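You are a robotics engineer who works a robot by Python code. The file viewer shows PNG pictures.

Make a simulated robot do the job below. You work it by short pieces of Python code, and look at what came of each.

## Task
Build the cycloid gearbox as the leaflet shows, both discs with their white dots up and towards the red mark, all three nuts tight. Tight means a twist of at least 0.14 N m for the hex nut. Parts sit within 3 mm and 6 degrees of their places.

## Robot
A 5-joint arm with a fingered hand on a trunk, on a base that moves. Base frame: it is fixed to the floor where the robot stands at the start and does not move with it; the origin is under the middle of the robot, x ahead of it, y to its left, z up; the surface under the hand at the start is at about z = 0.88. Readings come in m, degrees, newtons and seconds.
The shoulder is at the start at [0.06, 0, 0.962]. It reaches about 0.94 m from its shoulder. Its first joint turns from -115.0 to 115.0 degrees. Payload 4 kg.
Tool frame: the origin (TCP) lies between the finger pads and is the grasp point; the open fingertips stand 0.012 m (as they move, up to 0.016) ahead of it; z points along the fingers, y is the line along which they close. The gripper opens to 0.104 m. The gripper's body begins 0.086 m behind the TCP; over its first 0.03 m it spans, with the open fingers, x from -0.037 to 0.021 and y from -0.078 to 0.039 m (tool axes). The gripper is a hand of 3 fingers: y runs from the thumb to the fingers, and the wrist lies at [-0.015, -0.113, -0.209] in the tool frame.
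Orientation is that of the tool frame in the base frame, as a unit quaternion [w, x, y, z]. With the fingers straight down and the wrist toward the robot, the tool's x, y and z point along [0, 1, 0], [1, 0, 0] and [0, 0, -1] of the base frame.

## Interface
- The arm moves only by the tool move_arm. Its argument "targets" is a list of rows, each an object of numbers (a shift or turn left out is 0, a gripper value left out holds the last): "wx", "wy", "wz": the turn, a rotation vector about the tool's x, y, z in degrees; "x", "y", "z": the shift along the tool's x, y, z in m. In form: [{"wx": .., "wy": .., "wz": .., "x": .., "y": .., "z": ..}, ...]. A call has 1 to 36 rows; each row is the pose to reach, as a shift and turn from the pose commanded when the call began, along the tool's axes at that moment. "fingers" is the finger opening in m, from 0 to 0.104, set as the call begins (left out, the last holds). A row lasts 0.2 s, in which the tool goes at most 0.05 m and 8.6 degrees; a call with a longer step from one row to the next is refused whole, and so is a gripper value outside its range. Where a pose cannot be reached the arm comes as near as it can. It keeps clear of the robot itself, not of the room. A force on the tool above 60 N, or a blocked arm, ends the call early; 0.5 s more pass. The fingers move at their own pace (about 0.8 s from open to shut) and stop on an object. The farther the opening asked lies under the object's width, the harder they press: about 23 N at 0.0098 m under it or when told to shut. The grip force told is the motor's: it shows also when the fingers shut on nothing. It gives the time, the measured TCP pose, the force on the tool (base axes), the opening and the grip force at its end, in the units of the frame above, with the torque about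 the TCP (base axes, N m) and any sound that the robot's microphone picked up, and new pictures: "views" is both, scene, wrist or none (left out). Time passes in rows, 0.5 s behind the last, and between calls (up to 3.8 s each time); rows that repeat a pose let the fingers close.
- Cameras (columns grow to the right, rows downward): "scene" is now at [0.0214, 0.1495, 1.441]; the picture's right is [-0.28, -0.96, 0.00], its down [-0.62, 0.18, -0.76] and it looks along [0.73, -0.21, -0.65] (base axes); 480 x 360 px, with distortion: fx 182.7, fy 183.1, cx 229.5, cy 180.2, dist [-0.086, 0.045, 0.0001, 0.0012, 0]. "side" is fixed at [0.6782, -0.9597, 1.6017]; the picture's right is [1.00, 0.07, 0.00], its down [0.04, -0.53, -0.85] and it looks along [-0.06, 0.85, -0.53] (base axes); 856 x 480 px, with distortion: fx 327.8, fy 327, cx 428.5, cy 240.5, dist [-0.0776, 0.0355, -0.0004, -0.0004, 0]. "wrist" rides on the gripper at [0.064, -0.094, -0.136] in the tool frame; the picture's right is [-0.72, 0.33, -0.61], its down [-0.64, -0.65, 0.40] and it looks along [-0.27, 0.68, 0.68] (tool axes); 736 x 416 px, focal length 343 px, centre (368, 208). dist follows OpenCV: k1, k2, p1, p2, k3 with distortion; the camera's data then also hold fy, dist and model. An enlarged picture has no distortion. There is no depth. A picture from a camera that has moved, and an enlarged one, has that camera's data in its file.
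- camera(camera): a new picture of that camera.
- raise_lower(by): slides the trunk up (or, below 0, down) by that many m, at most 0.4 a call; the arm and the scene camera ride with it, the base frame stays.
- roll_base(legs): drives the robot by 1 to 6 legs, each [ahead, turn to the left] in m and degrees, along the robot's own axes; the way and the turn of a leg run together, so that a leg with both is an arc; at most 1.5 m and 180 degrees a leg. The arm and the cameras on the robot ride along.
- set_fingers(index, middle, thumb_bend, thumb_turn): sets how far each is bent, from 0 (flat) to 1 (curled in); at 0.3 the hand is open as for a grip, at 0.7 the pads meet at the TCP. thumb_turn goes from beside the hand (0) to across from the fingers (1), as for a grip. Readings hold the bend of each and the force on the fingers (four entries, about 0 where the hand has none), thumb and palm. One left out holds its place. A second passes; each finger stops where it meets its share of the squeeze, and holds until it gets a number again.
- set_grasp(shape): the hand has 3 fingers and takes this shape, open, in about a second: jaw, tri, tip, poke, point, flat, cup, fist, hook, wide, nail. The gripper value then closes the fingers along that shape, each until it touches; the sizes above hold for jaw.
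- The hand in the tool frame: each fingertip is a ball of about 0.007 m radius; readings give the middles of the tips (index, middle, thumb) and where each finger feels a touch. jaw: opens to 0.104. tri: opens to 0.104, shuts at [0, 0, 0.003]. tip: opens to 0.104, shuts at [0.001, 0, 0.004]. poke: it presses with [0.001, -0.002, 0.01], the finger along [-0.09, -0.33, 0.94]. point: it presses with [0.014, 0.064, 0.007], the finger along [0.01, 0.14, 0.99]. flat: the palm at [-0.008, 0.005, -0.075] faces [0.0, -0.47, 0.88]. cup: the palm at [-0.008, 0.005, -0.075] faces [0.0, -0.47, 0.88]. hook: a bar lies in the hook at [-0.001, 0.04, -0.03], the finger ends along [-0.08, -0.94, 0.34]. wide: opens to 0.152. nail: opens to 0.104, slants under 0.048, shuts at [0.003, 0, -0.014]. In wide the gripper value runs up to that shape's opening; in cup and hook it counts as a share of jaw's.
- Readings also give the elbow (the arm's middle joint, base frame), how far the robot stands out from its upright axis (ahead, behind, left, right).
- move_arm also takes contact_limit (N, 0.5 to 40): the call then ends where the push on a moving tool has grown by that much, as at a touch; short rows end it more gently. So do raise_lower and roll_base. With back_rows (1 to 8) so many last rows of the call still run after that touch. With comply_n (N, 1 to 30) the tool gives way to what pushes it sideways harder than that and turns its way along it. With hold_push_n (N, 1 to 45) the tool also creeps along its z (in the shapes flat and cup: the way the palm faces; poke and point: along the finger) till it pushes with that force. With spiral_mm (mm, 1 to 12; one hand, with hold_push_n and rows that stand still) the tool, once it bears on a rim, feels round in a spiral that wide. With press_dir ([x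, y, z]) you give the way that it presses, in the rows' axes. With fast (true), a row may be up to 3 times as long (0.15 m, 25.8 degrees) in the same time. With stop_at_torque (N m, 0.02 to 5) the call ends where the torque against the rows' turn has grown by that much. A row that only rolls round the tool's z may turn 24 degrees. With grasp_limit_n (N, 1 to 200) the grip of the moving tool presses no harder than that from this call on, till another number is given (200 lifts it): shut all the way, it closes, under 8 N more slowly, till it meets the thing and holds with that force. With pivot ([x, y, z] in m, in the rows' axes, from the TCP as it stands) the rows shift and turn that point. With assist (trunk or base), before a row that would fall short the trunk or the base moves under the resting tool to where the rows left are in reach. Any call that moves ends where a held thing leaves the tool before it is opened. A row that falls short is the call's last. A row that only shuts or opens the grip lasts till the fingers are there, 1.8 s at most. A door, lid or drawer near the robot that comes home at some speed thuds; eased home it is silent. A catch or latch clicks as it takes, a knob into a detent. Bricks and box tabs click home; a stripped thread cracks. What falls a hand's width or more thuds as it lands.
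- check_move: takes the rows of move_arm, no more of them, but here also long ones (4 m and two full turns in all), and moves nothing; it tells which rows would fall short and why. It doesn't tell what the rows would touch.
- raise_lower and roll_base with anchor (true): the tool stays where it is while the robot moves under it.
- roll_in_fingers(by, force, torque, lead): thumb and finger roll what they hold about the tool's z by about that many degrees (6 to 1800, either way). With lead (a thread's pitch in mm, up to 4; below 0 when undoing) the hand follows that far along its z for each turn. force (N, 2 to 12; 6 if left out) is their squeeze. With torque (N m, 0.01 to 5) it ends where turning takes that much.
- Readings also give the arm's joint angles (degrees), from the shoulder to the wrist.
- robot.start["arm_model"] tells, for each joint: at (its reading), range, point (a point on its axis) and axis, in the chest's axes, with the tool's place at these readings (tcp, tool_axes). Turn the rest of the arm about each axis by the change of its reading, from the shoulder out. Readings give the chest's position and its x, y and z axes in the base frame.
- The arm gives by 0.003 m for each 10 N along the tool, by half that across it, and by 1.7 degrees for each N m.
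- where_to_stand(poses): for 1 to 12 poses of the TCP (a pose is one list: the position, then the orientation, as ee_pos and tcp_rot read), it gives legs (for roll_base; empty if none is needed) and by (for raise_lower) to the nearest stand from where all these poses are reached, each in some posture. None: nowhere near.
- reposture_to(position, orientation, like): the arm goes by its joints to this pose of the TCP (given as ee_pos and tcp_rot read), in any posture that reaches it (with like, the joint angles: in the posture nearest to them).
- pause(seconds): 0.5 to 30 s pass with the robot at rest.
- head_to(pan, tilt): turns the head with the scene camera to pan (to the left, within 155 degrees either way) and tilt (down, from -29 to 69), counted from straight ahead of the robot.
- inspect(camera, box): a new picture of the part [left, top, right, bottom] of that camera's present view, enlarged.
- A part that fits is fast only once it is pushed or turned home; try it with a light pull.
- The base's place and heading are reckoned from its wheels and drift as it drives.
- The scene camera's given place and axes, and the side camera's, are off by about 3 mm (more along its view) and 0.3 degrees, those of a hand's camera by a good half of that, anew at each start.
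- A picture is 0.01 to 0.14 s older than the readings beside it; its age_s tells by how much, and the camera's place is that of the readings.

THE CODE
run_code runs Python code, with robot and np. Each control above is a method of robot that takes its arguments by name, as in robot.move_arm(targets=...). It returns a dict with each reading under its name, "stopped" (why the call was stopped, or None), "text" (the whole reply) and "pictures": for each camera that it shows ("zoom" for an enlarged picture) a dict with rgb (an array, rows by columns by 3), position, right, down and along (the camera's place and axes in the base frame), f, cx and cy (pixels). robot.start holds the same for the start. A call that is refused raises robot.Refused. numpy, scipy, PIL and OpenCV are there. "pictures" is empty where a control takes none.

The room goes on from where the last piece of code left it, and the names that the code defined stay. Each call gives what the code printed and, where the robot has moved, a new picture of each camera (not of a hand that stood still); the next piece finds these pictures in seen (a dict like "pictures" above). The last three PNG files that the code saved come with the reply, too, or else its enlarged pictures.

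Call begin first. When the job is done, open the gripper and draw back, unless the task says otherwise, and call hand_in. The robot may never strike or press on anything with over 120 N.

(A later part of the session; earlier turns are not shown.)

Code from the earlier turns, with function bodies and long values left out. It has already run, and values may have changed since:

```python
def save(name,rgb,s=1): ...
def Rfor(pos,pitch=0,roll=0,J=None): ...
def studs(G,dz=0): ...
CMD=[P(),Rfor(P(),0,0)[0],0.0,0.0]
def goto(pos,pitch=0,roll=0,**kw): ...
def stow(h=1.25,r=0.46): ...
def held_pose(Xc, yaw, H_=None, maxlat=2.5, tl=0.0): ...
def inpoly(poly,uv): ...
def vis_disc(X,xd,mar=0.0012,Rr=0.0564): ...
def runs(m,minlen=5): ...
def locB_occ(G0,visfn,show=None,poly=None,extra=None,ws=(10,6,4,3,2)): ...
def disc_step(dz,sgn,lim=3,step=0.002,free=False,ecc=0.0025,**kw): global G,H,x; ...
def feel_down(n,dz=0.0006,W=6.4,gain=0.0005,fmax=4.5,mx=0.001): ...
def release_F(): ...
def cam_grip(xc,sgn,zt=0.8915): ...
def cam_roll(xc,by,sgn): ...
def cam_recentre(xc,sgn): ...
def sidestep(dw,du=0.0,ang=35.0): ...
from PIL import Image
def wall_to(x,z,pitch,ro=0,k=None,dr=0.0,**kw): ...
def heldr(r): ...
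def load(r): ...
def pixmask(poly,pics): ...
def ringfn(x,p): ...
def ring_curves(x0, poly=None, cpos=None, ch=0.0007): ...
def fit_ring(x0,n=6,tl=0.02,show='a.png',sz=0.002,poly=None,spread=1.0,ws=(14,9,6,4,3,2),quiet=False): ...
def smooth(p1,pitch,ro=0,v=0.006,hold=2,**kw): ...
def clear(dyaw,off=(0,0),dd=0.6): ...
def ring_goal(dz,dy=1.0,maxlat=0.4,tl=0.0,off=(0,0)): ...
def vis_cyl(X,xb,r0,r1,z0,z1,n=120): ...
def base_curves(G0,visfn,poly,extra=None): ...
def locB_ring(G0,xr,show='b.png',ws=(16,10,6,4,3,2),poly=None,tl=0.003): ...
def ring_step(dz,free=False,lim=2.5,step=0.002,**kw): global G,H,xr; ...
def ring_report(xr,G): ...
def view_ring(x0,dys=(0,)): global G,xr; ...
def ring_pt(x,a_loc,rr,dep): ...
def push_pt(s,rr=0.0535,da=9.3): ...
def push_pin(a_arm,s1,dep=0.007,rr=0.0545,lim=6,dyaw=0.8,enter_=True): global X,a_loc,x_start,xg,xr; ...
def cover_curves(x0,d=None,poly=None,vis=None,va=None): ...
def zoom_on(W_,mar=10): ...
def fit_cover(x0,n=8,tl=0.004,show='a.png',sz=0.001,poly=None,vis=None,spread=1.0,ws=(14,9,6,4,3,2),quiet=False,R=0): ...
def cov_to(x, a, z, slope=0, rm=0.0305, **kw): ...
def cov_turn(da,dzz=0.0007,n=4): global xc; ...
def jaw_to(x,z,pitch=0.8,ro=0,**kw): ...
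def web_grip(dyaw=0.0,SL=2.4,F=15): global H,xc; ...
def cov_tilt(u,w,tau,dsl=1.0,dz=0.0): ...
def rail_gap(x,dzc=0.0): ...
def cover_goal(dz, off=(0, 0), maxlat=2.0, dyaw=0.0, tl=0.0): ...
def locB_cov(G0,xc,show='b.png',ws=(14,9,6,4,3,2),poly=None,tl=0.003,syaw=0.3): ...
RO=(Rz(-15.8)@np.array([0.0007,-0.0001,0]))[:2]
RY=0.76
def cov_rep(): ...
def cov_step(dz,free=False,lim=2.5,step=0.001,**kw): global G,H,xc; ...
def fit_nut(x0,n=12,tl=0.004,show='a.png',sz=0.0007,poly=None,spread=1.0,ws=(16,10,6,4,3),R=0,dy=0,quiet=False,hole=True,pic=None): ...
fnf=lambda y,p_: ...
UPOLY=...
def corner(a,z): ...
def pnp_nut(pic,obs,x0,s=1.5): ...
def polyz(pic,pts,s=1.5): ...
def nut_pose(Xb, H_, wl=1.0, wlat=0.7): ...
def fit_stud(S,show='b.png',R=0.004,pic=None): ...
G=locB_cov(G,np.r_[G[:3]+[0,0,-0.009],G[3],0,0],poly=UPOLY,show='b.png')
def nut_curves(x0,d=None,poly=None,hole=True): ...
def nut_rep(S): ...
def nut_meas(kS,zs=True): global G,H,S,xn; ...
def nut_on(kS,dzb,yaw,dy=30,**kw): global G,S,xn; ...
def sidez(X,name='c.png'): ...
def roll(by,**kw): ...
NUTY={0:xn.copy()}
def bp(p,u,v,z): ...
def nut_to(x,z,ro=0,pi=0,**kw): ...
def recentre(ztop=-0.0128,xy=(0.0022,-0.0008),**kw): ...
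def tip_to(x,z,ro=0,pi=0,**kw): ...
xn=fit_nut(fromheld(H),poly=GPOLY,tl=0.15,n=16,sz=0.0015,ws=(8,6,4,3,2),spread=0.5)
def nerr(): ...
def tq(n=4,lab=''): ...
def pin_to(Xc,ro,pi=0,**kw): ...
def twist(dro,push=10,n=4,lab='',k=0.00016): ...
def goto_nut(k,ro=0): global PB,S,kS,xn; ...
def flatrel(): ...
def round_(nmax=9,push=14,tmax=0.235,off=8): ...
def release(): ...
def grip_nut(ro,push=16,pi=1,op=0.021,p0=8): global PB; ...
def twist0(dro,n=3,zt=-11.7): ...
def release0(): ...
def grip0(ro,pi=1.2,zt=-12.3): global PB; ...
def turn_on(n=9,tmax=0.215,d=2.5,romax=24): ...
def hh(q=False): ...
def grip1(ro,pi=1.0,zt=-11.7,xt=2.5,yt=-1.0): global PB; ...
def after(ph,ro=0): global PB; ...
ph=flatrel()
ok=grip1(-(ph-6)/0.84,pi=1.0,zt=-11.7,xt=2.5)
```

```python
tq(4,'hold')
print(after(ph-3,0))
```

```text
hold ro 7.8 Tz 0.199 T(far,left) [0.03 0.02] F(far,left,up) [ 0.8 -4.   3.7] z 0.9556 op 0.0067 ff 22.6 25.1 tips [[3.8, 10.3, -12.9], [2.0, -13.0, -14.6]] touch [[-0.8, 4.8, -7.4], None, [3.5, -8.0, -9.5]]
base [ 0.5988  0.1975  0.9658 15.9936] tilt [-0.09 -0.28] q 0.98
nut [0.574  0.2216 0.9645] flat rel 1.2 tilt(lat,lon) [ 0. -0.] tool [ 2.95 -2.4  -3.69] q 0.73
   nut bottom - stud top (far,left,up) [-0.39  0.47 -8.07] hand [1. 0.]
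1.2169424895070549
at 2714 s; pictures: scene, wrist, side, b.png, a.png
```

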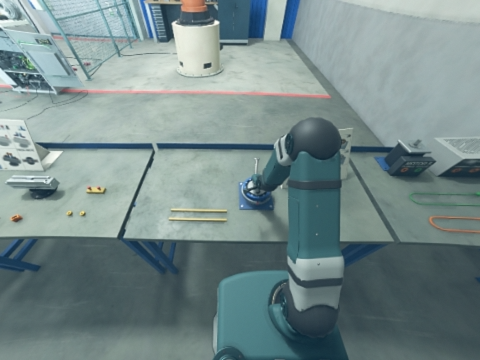

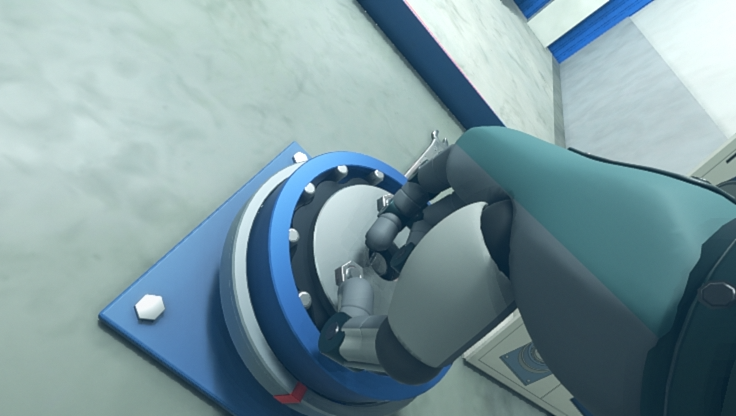

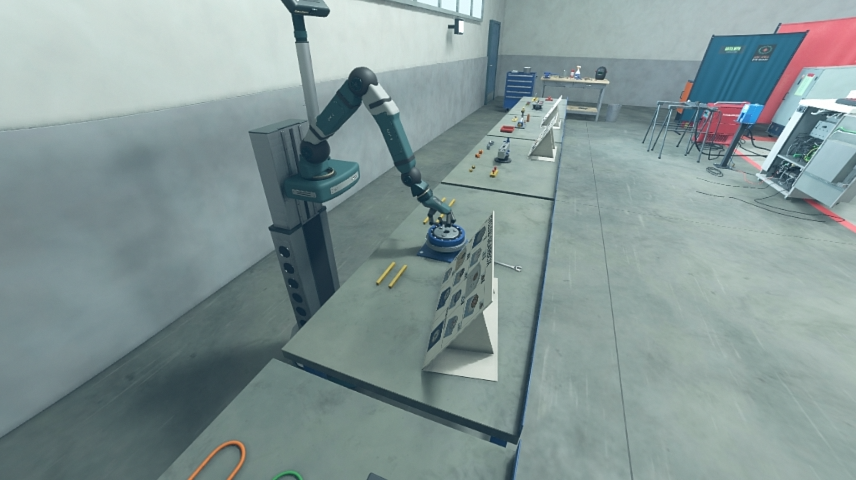

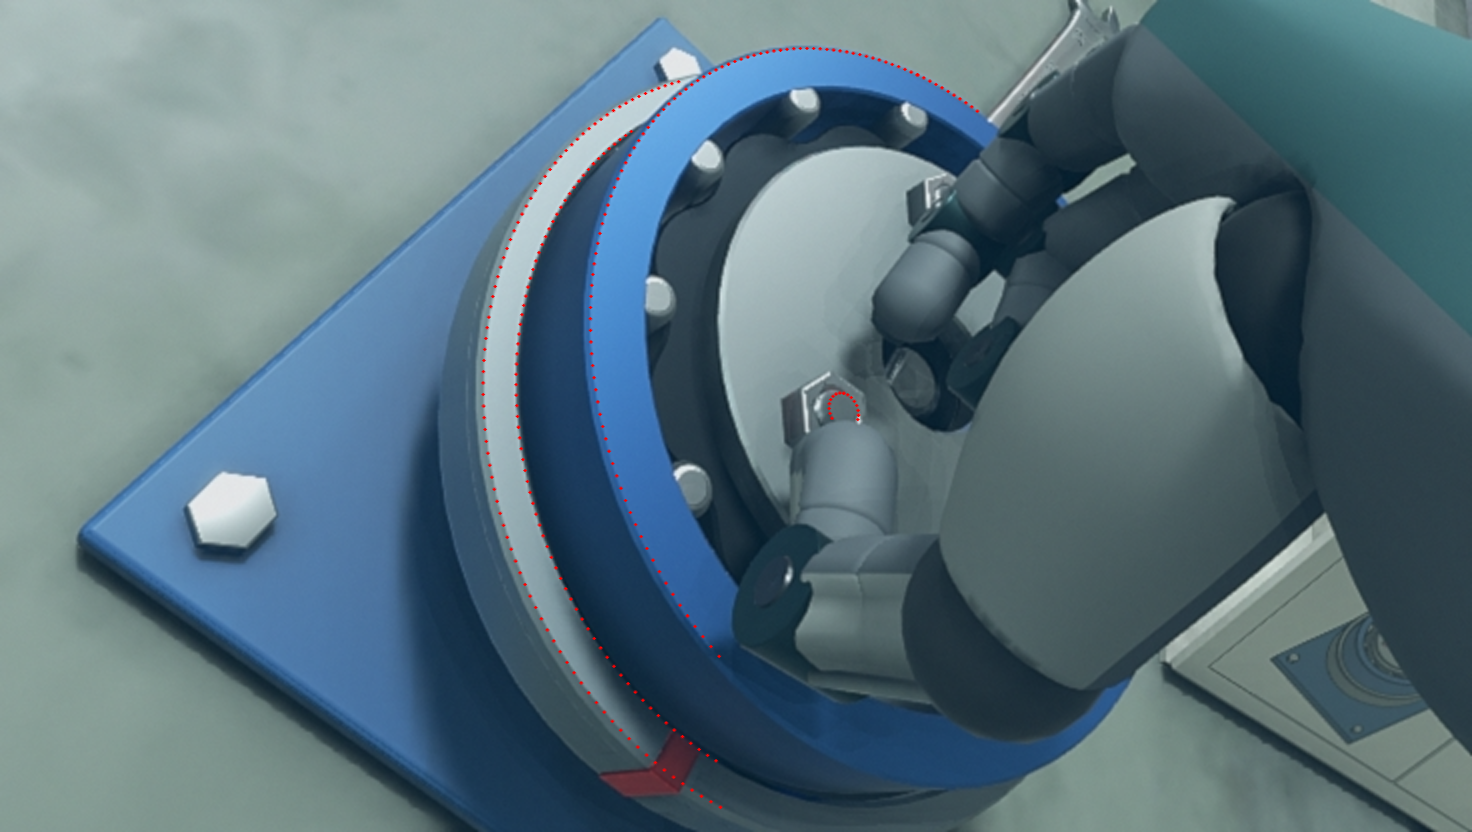

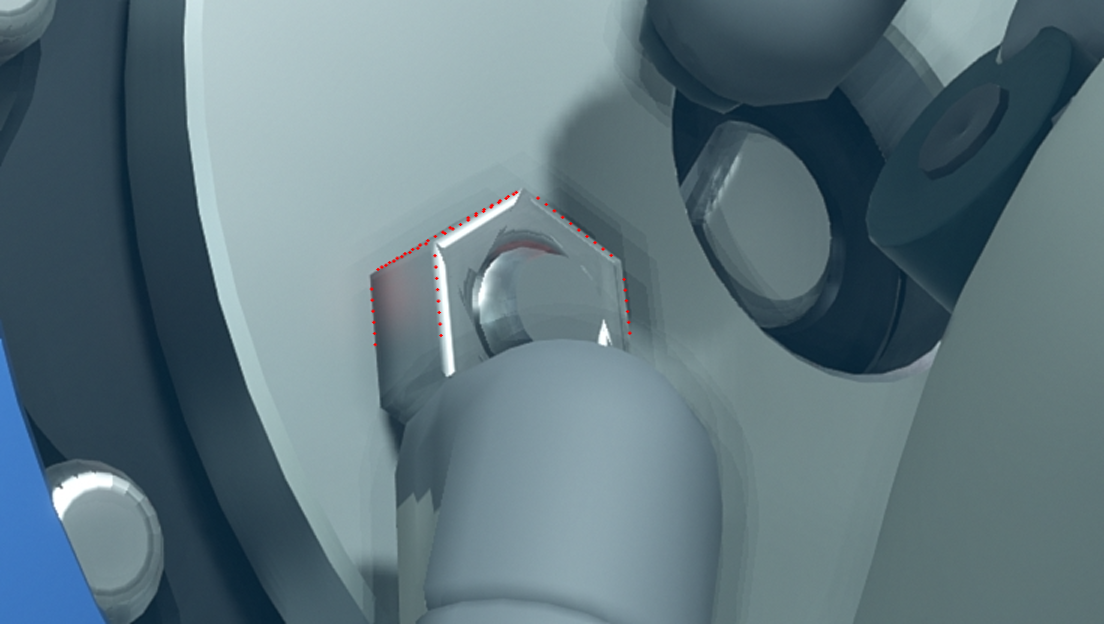

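```python
r=goto(CMD[0]+[0,0,0.03],CMD[2],CMD[3],step=0.005,gain=0,quiet=True)
PB=np.array([0.0024,-0.0012,-0.0125])
r=pin_to(studs(G)[2]+[0,0,0.035],0,1,hold=3,gain=0.3)
for k in (0,1,2):
    kS=k;S=studs(G)[k]
    nut_on(k,-0.008,NUTY[k][3],dy=15,sz=0.001);print('stud',k,'flatrel',flatrel(),'yaw',xn[3],'stored',NUTY[k][3])
```

```text
base [ 0.6008  0.1974  0.9651 16.1969] tilt [-0.07 -0.3 ] q 0.88
nut [0.6335 0.2063 0.9638] flat rel -2.1 tilt(lat,lon) [0.1 0.1] tool [53.97 28.11 25.44] q 0.80
   nut bottom - stud top (far,left,up) [ 0.03 -0.44 -8.09] hand [ 0.9 -0. ]
stud 0 flatrel -2.0686795668038354 yaw -12.546268016226843 stored -12.983092310483295
base [ 0.6009  0.1974  0.965  16.1971] tilt [-0.08 -0.34] q 0.85
nut [0.5763 0.221  0.9638] flat rel 2.9 tilt(lat,lon) [ 0.1 -0.1] tool [ 52.48 -30.83  24.54] q 0.86
   nut bottom - stud top (far,left,up) [-0.06  0.02 -8.  ] hand [ 0.9 -0. ]
stud 1 flatrel 2.909048315214303 yaw -7.12062158130833 stored -8.798750663448454
base [ 0.6009  0.1974  0.965  16.1968] tilt [-0.08 -0.34] q 0.86
nut [0.5923 0.1643 0.9644] flat rel 6.7 tilt(lat,lon) [0.  0.1] tool [ 2.36  0.02 24.44] q 0.83
   nut bottom - stud top (far,left,up) [-0.34 -0.11 -7.41] hand [ 0.9 -0. ]
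stud 2 flatrel 6.671220838643194 yaw -8.945184126428758 stored -9.174838459375739
at 2717 s; pictures: scene, wrist, side, b.png, a.png
```

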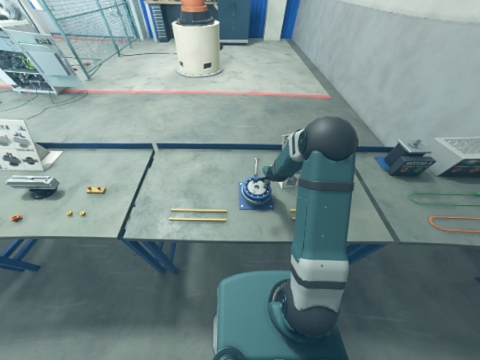

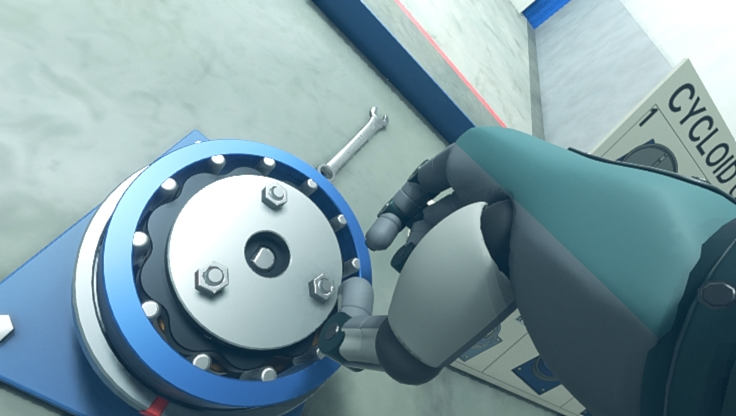

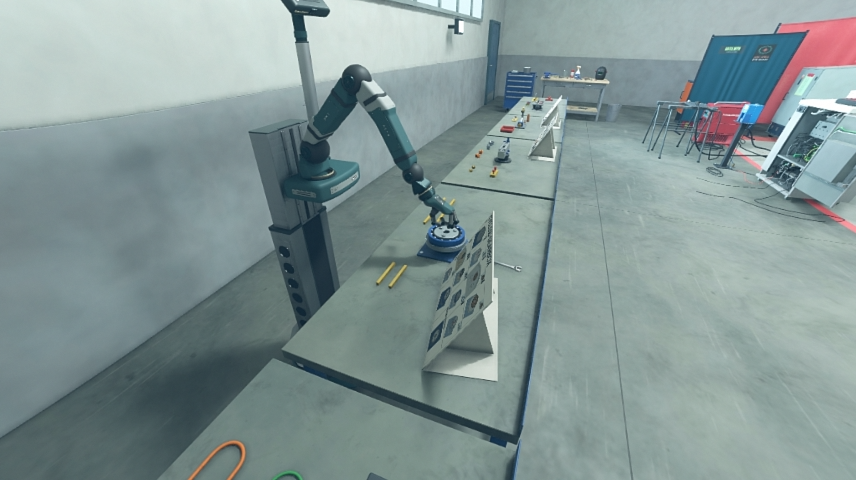

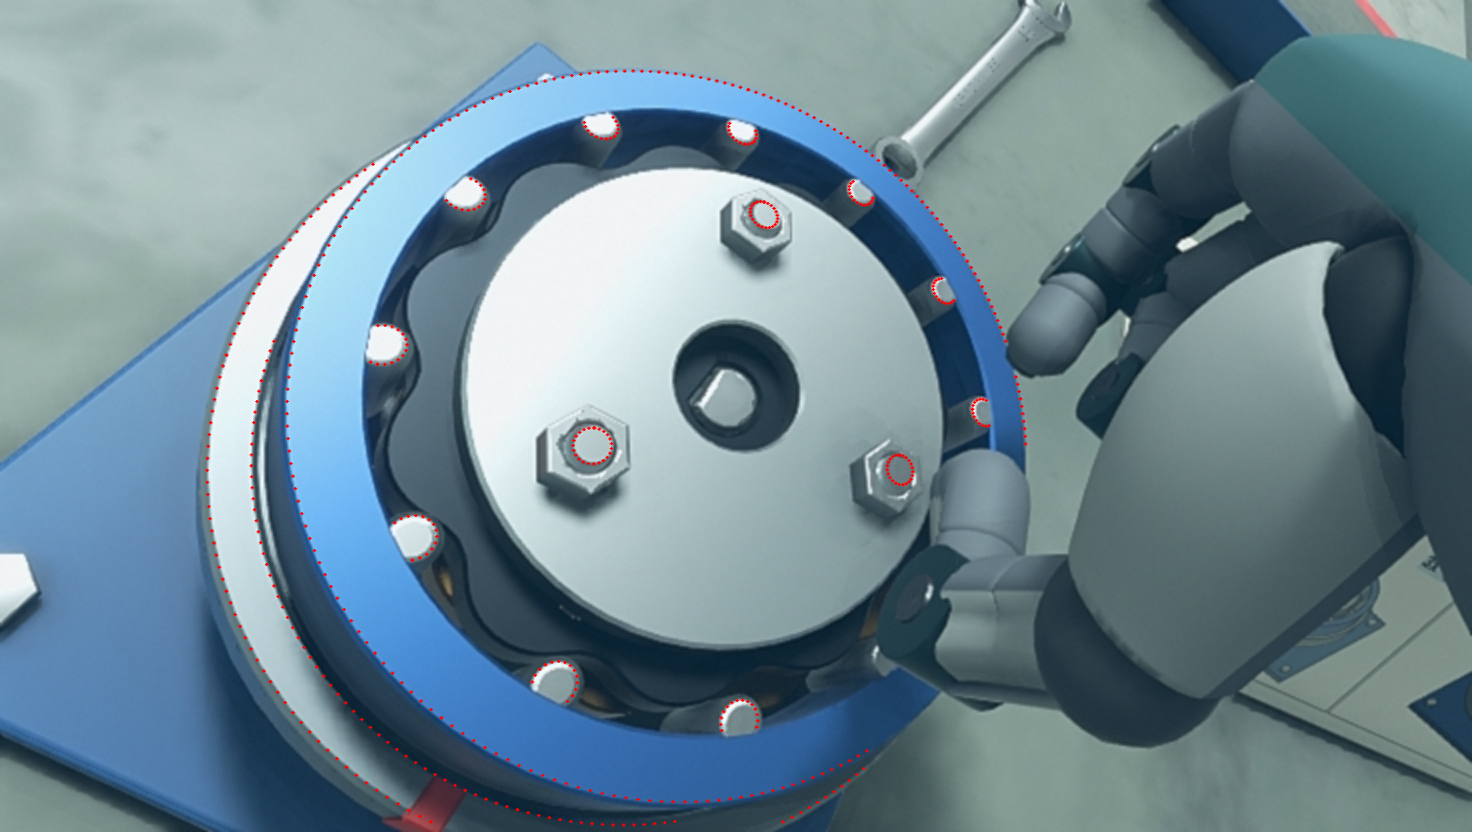

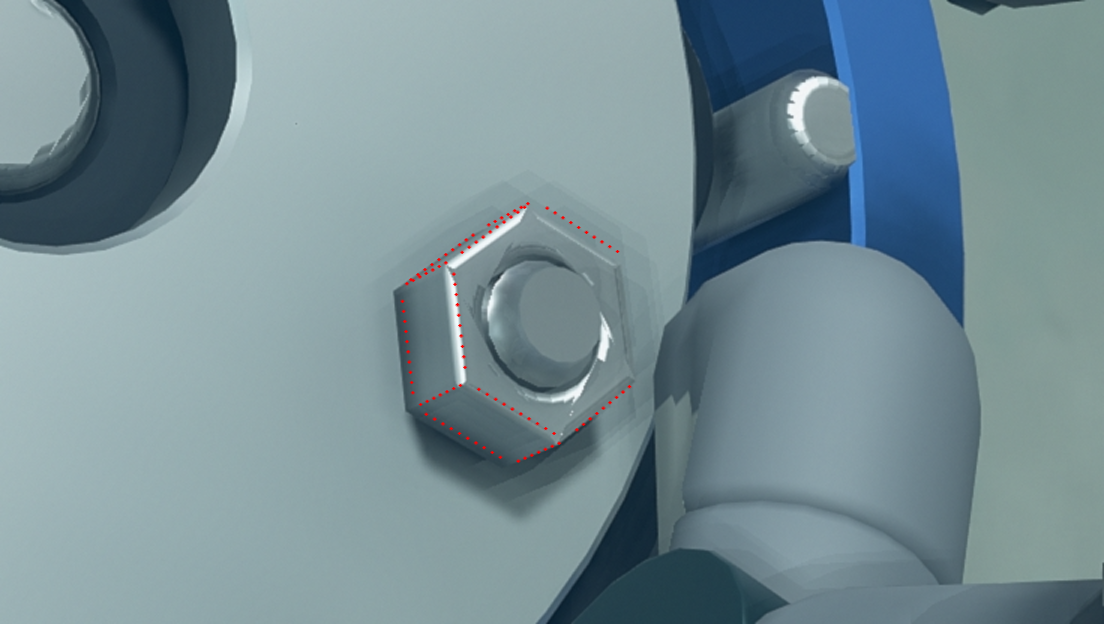

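```python
print('RO',RO,'RY',RY)
xr=fit_ring(np.r_[G[:3]+[0,0,-0.0095],G[3]+RY,0,0],poly=UPOLY,tl=0.005,show='c.png')
print('ring - base',((xr[:3]-G[:3])*1e3).round(1),'yaw diff',(xr[3]-G[3]+15)%30-15)
xc=fit_cover(np.r_[G[:3]+[0,0,-0.009],G[3],0,0],poly=UPOLY,show='d.png')
print('cover - base',((xc[:3]-G[:3])*1e3).round(1),'yaw diff',(xc[3]-G[3]+60)%120-60)
```

```text
RO [ 0.0006 -0.0003] RY 0.76
ring [0.6017 0.1976 0.956 ] yaw 17.07 rel 29.05 tilt(lat,lon) [0.1 0.1] tool [36.9 -0.2 32.8] q 0.68
ring - base [ 0.8  0.3 -9. ] yaw diff 1.0293494608201534
cover [0.6008 0.1978 0.9567] uw [0.6008 0.3443] yaw 16.05 rel 28.03 tilt(lat,lon) [ 0.1 -0.3] tool [36.9 -1.  32.1] q 0.80
cover - base [-0.   0.4 -8.3] yaw diff 0.01194699036435054
at 2717 s; pictures: c.png, d.png
```

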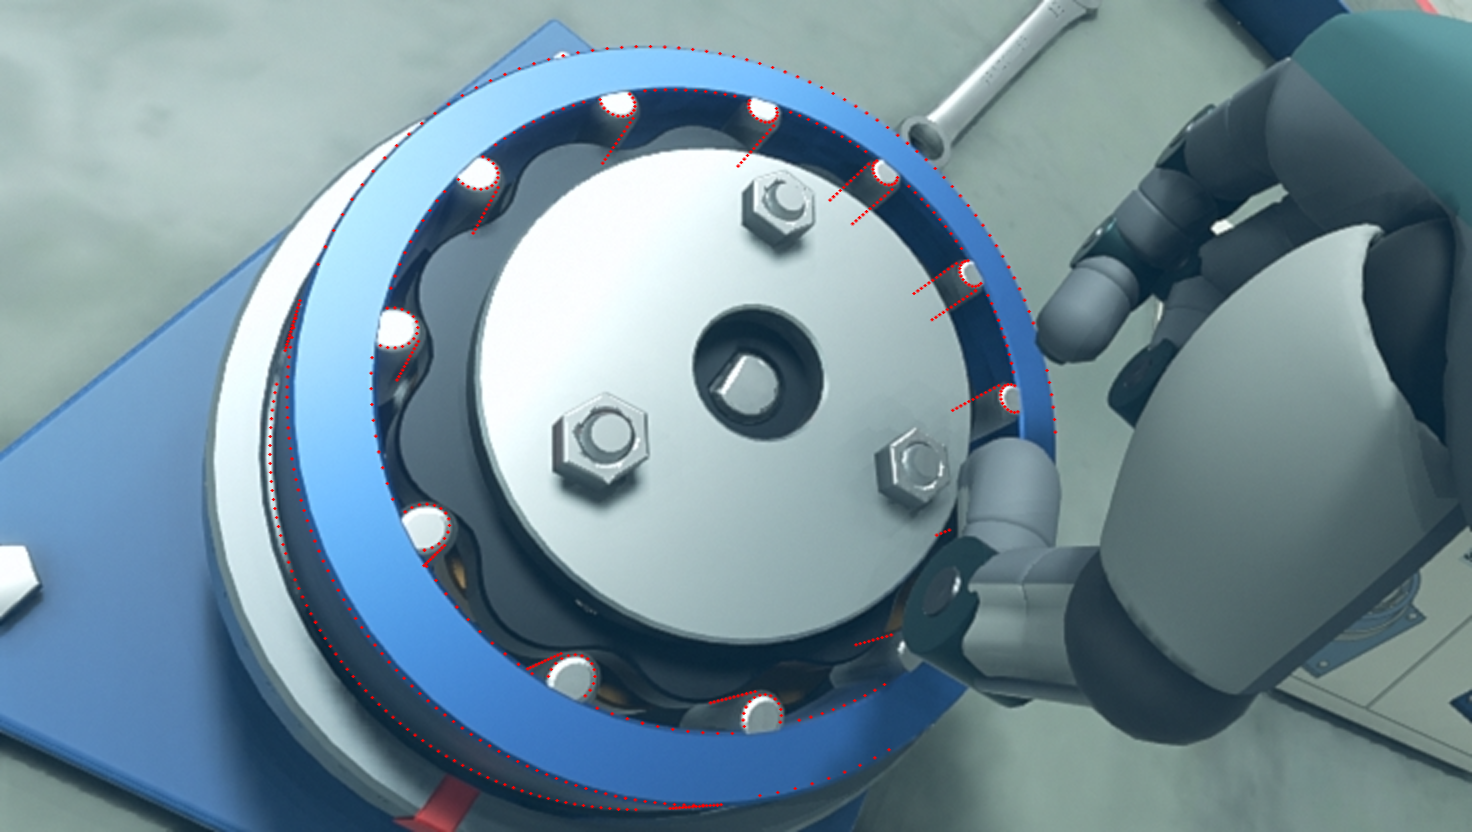

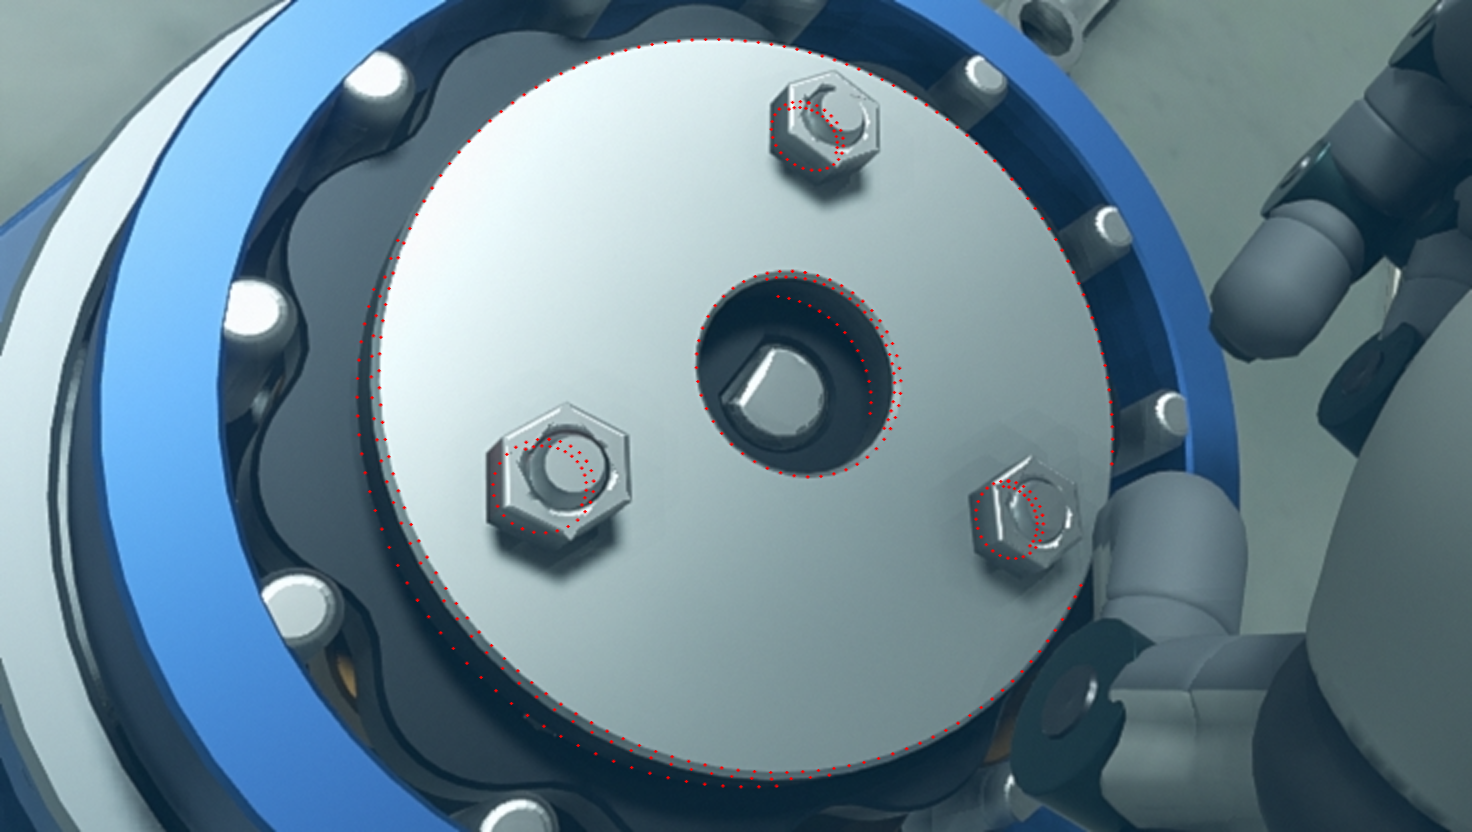

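```python
r=goto(np.r_[CMD[0][:2]-0.03*Rfor(CMD[0])[0][:2,1]+0.03*Rfor(CMD[0])[0][:2,0],1.08],1,0,quiet=True,contact_limit=5)
print(r['stopped'],r['ee_pos'])
r=stow()
print(r['stopped'],r['ee_pos'],r['wrist_force'])
```

```text
None [0.5711, 0.2015, 1.0822]
t 2723.5 pos [0.5152 0.2061 1.2507] pitch/roll/az 0.0 -0.3 -13.1 F [0.9, 0.0, -0.6] op 0.0214 gf 0.1   
None [0.5152, 0.2061, 1.2507] [0.9, 0.0, -0.6]
at 2723 s; pictures: scene, wrist, side
```

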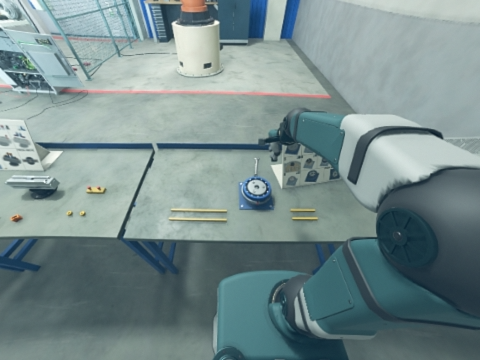

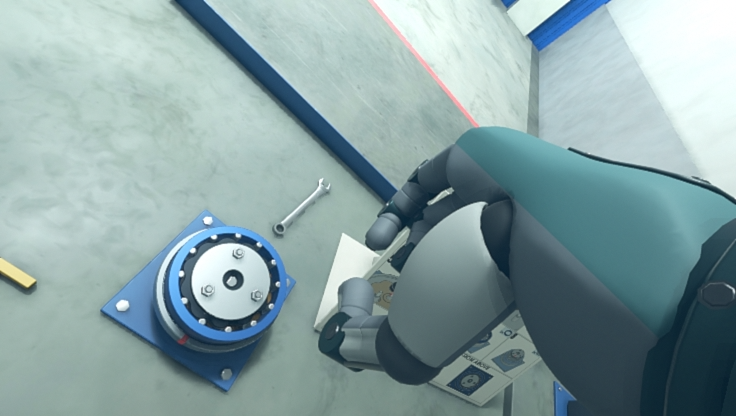

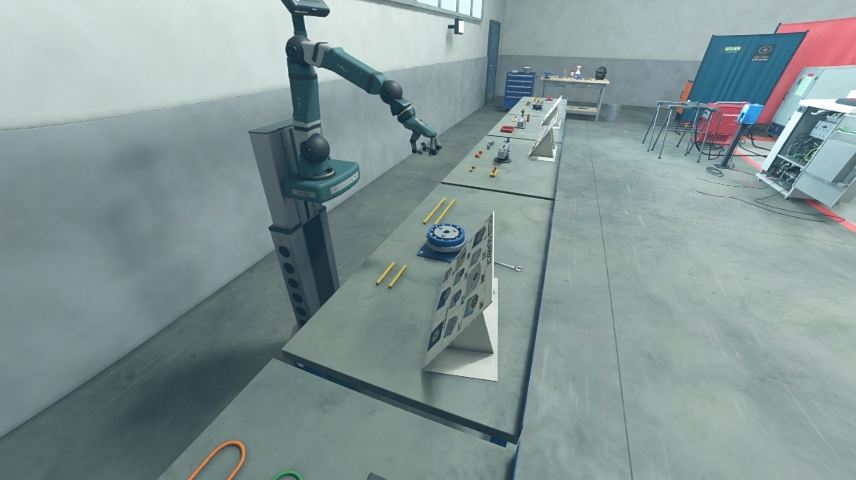

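```python
r=robot.set_grasp(shape='jaw');print(r['opening'],r['stopped'])
a=robot.start['pictures']['side']['rgb'];b=robot.camera(camera='side')['pictures']['side']['rgb']
cr=lambda im:im[170:400,280:580]
save('e.png',np.hstack([cr(a),cr(b)]),s=2.5 if False else 3) if False else Image.fromarray(np.hstack([cr(a),cr(b)]).astype(np.uint8)).resize((1500,575),Image.LANCZOS).save('e.png')
z=robot.inspect(camera='scene',box=[265,125,365,200])['pictures']['zoom']['rgb'];save('f.png',z,2)
z=robot.inspect(camera='wrist',box=[90,195,330,400])['pictures']['zoom']['rgb'];save('g.png',z,2)
```

```text
0.0933 None
at 2725 s; pictures: scene, wrist, side, e.png, f.png, g.png
```

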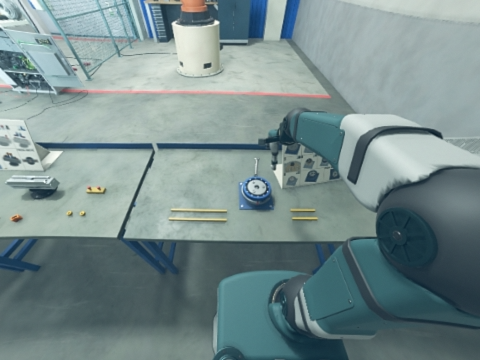

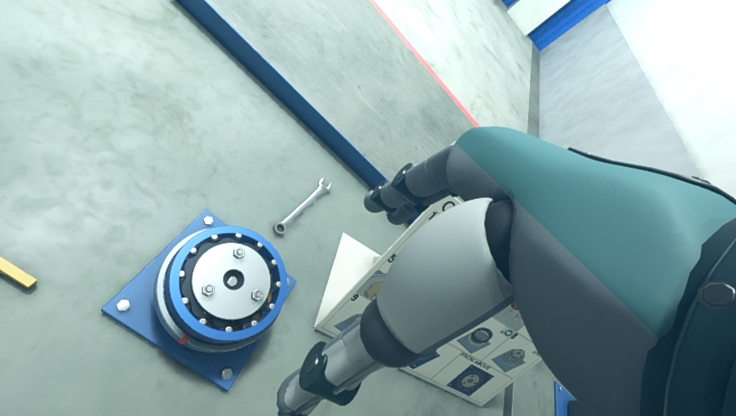

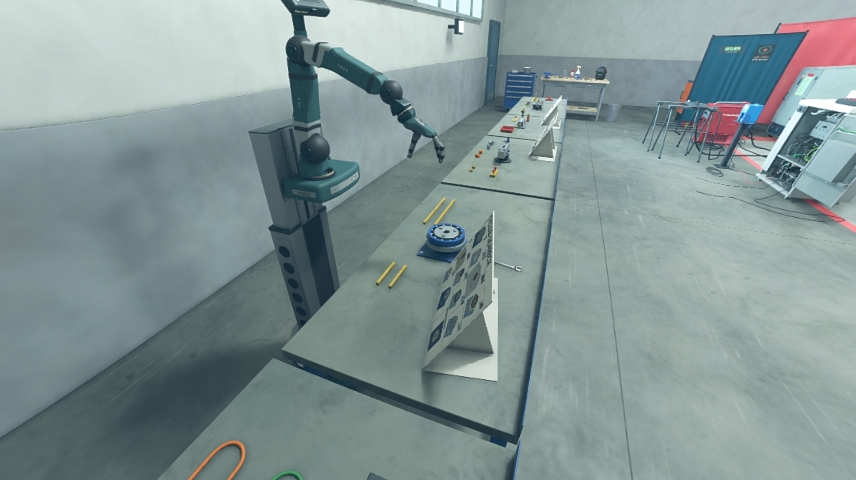

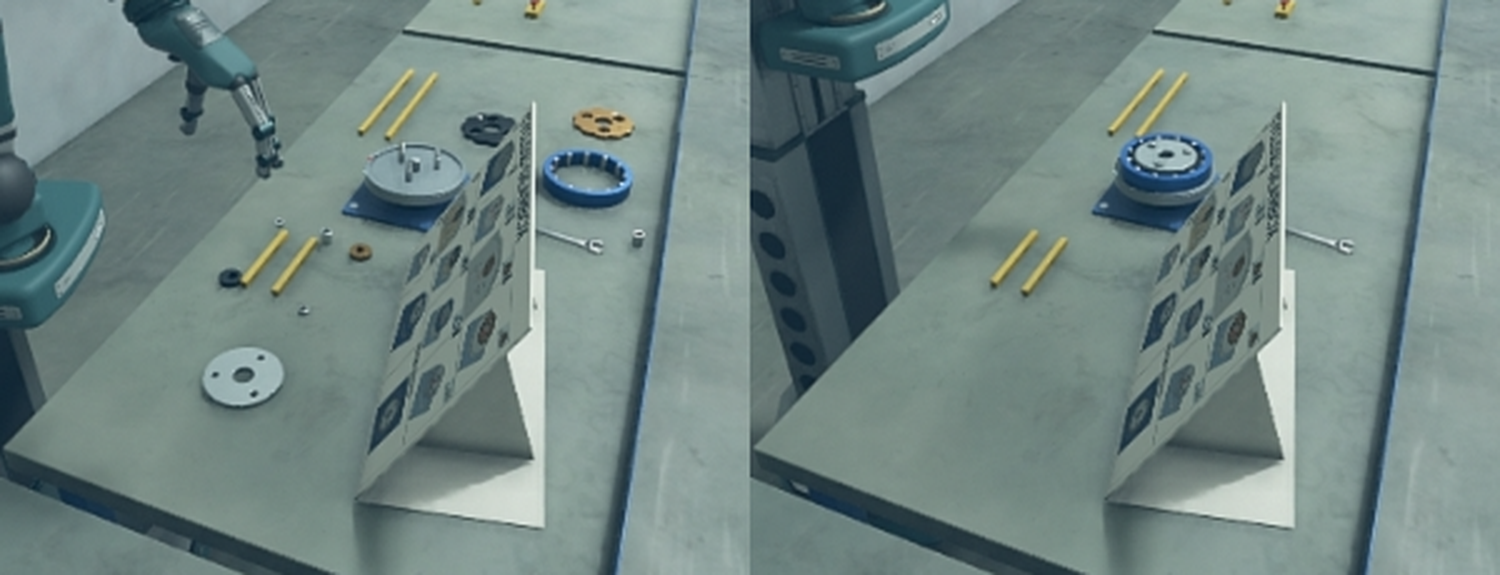

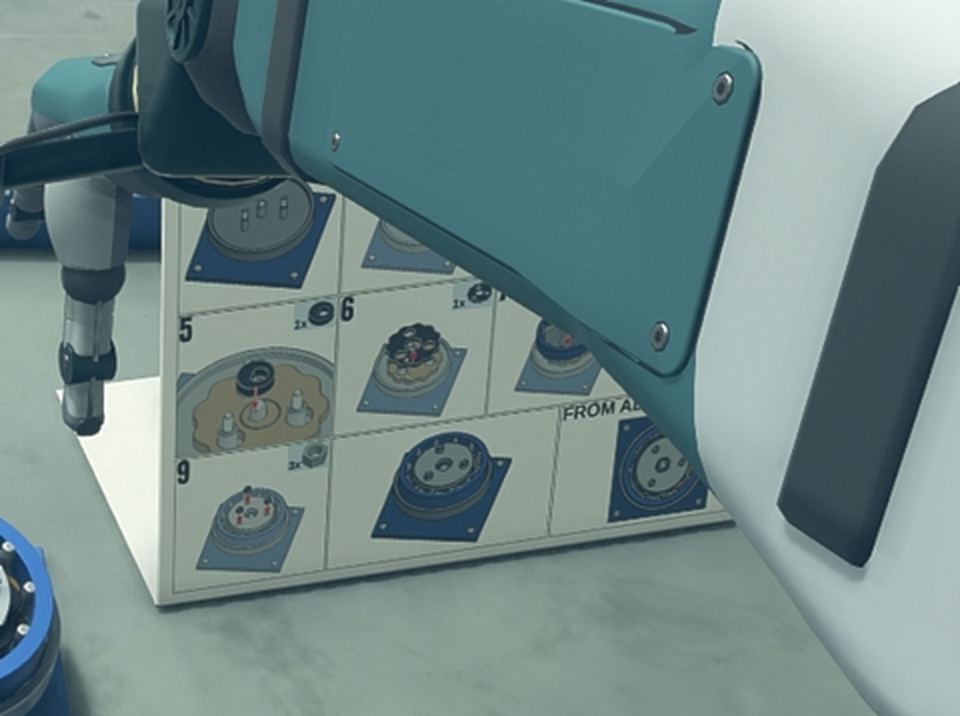

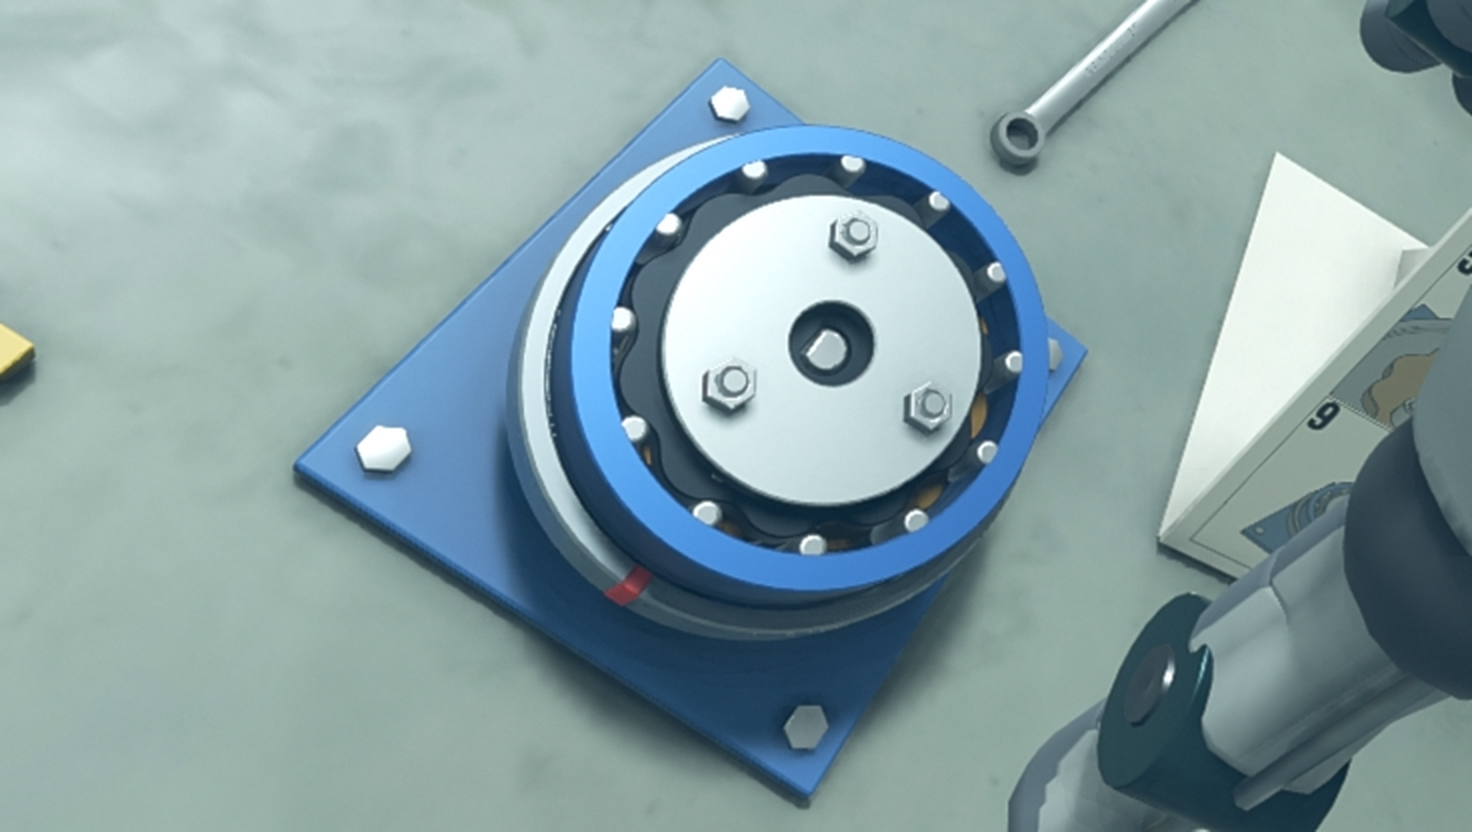

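Request:
hand_in()

```text
Handed in.
```

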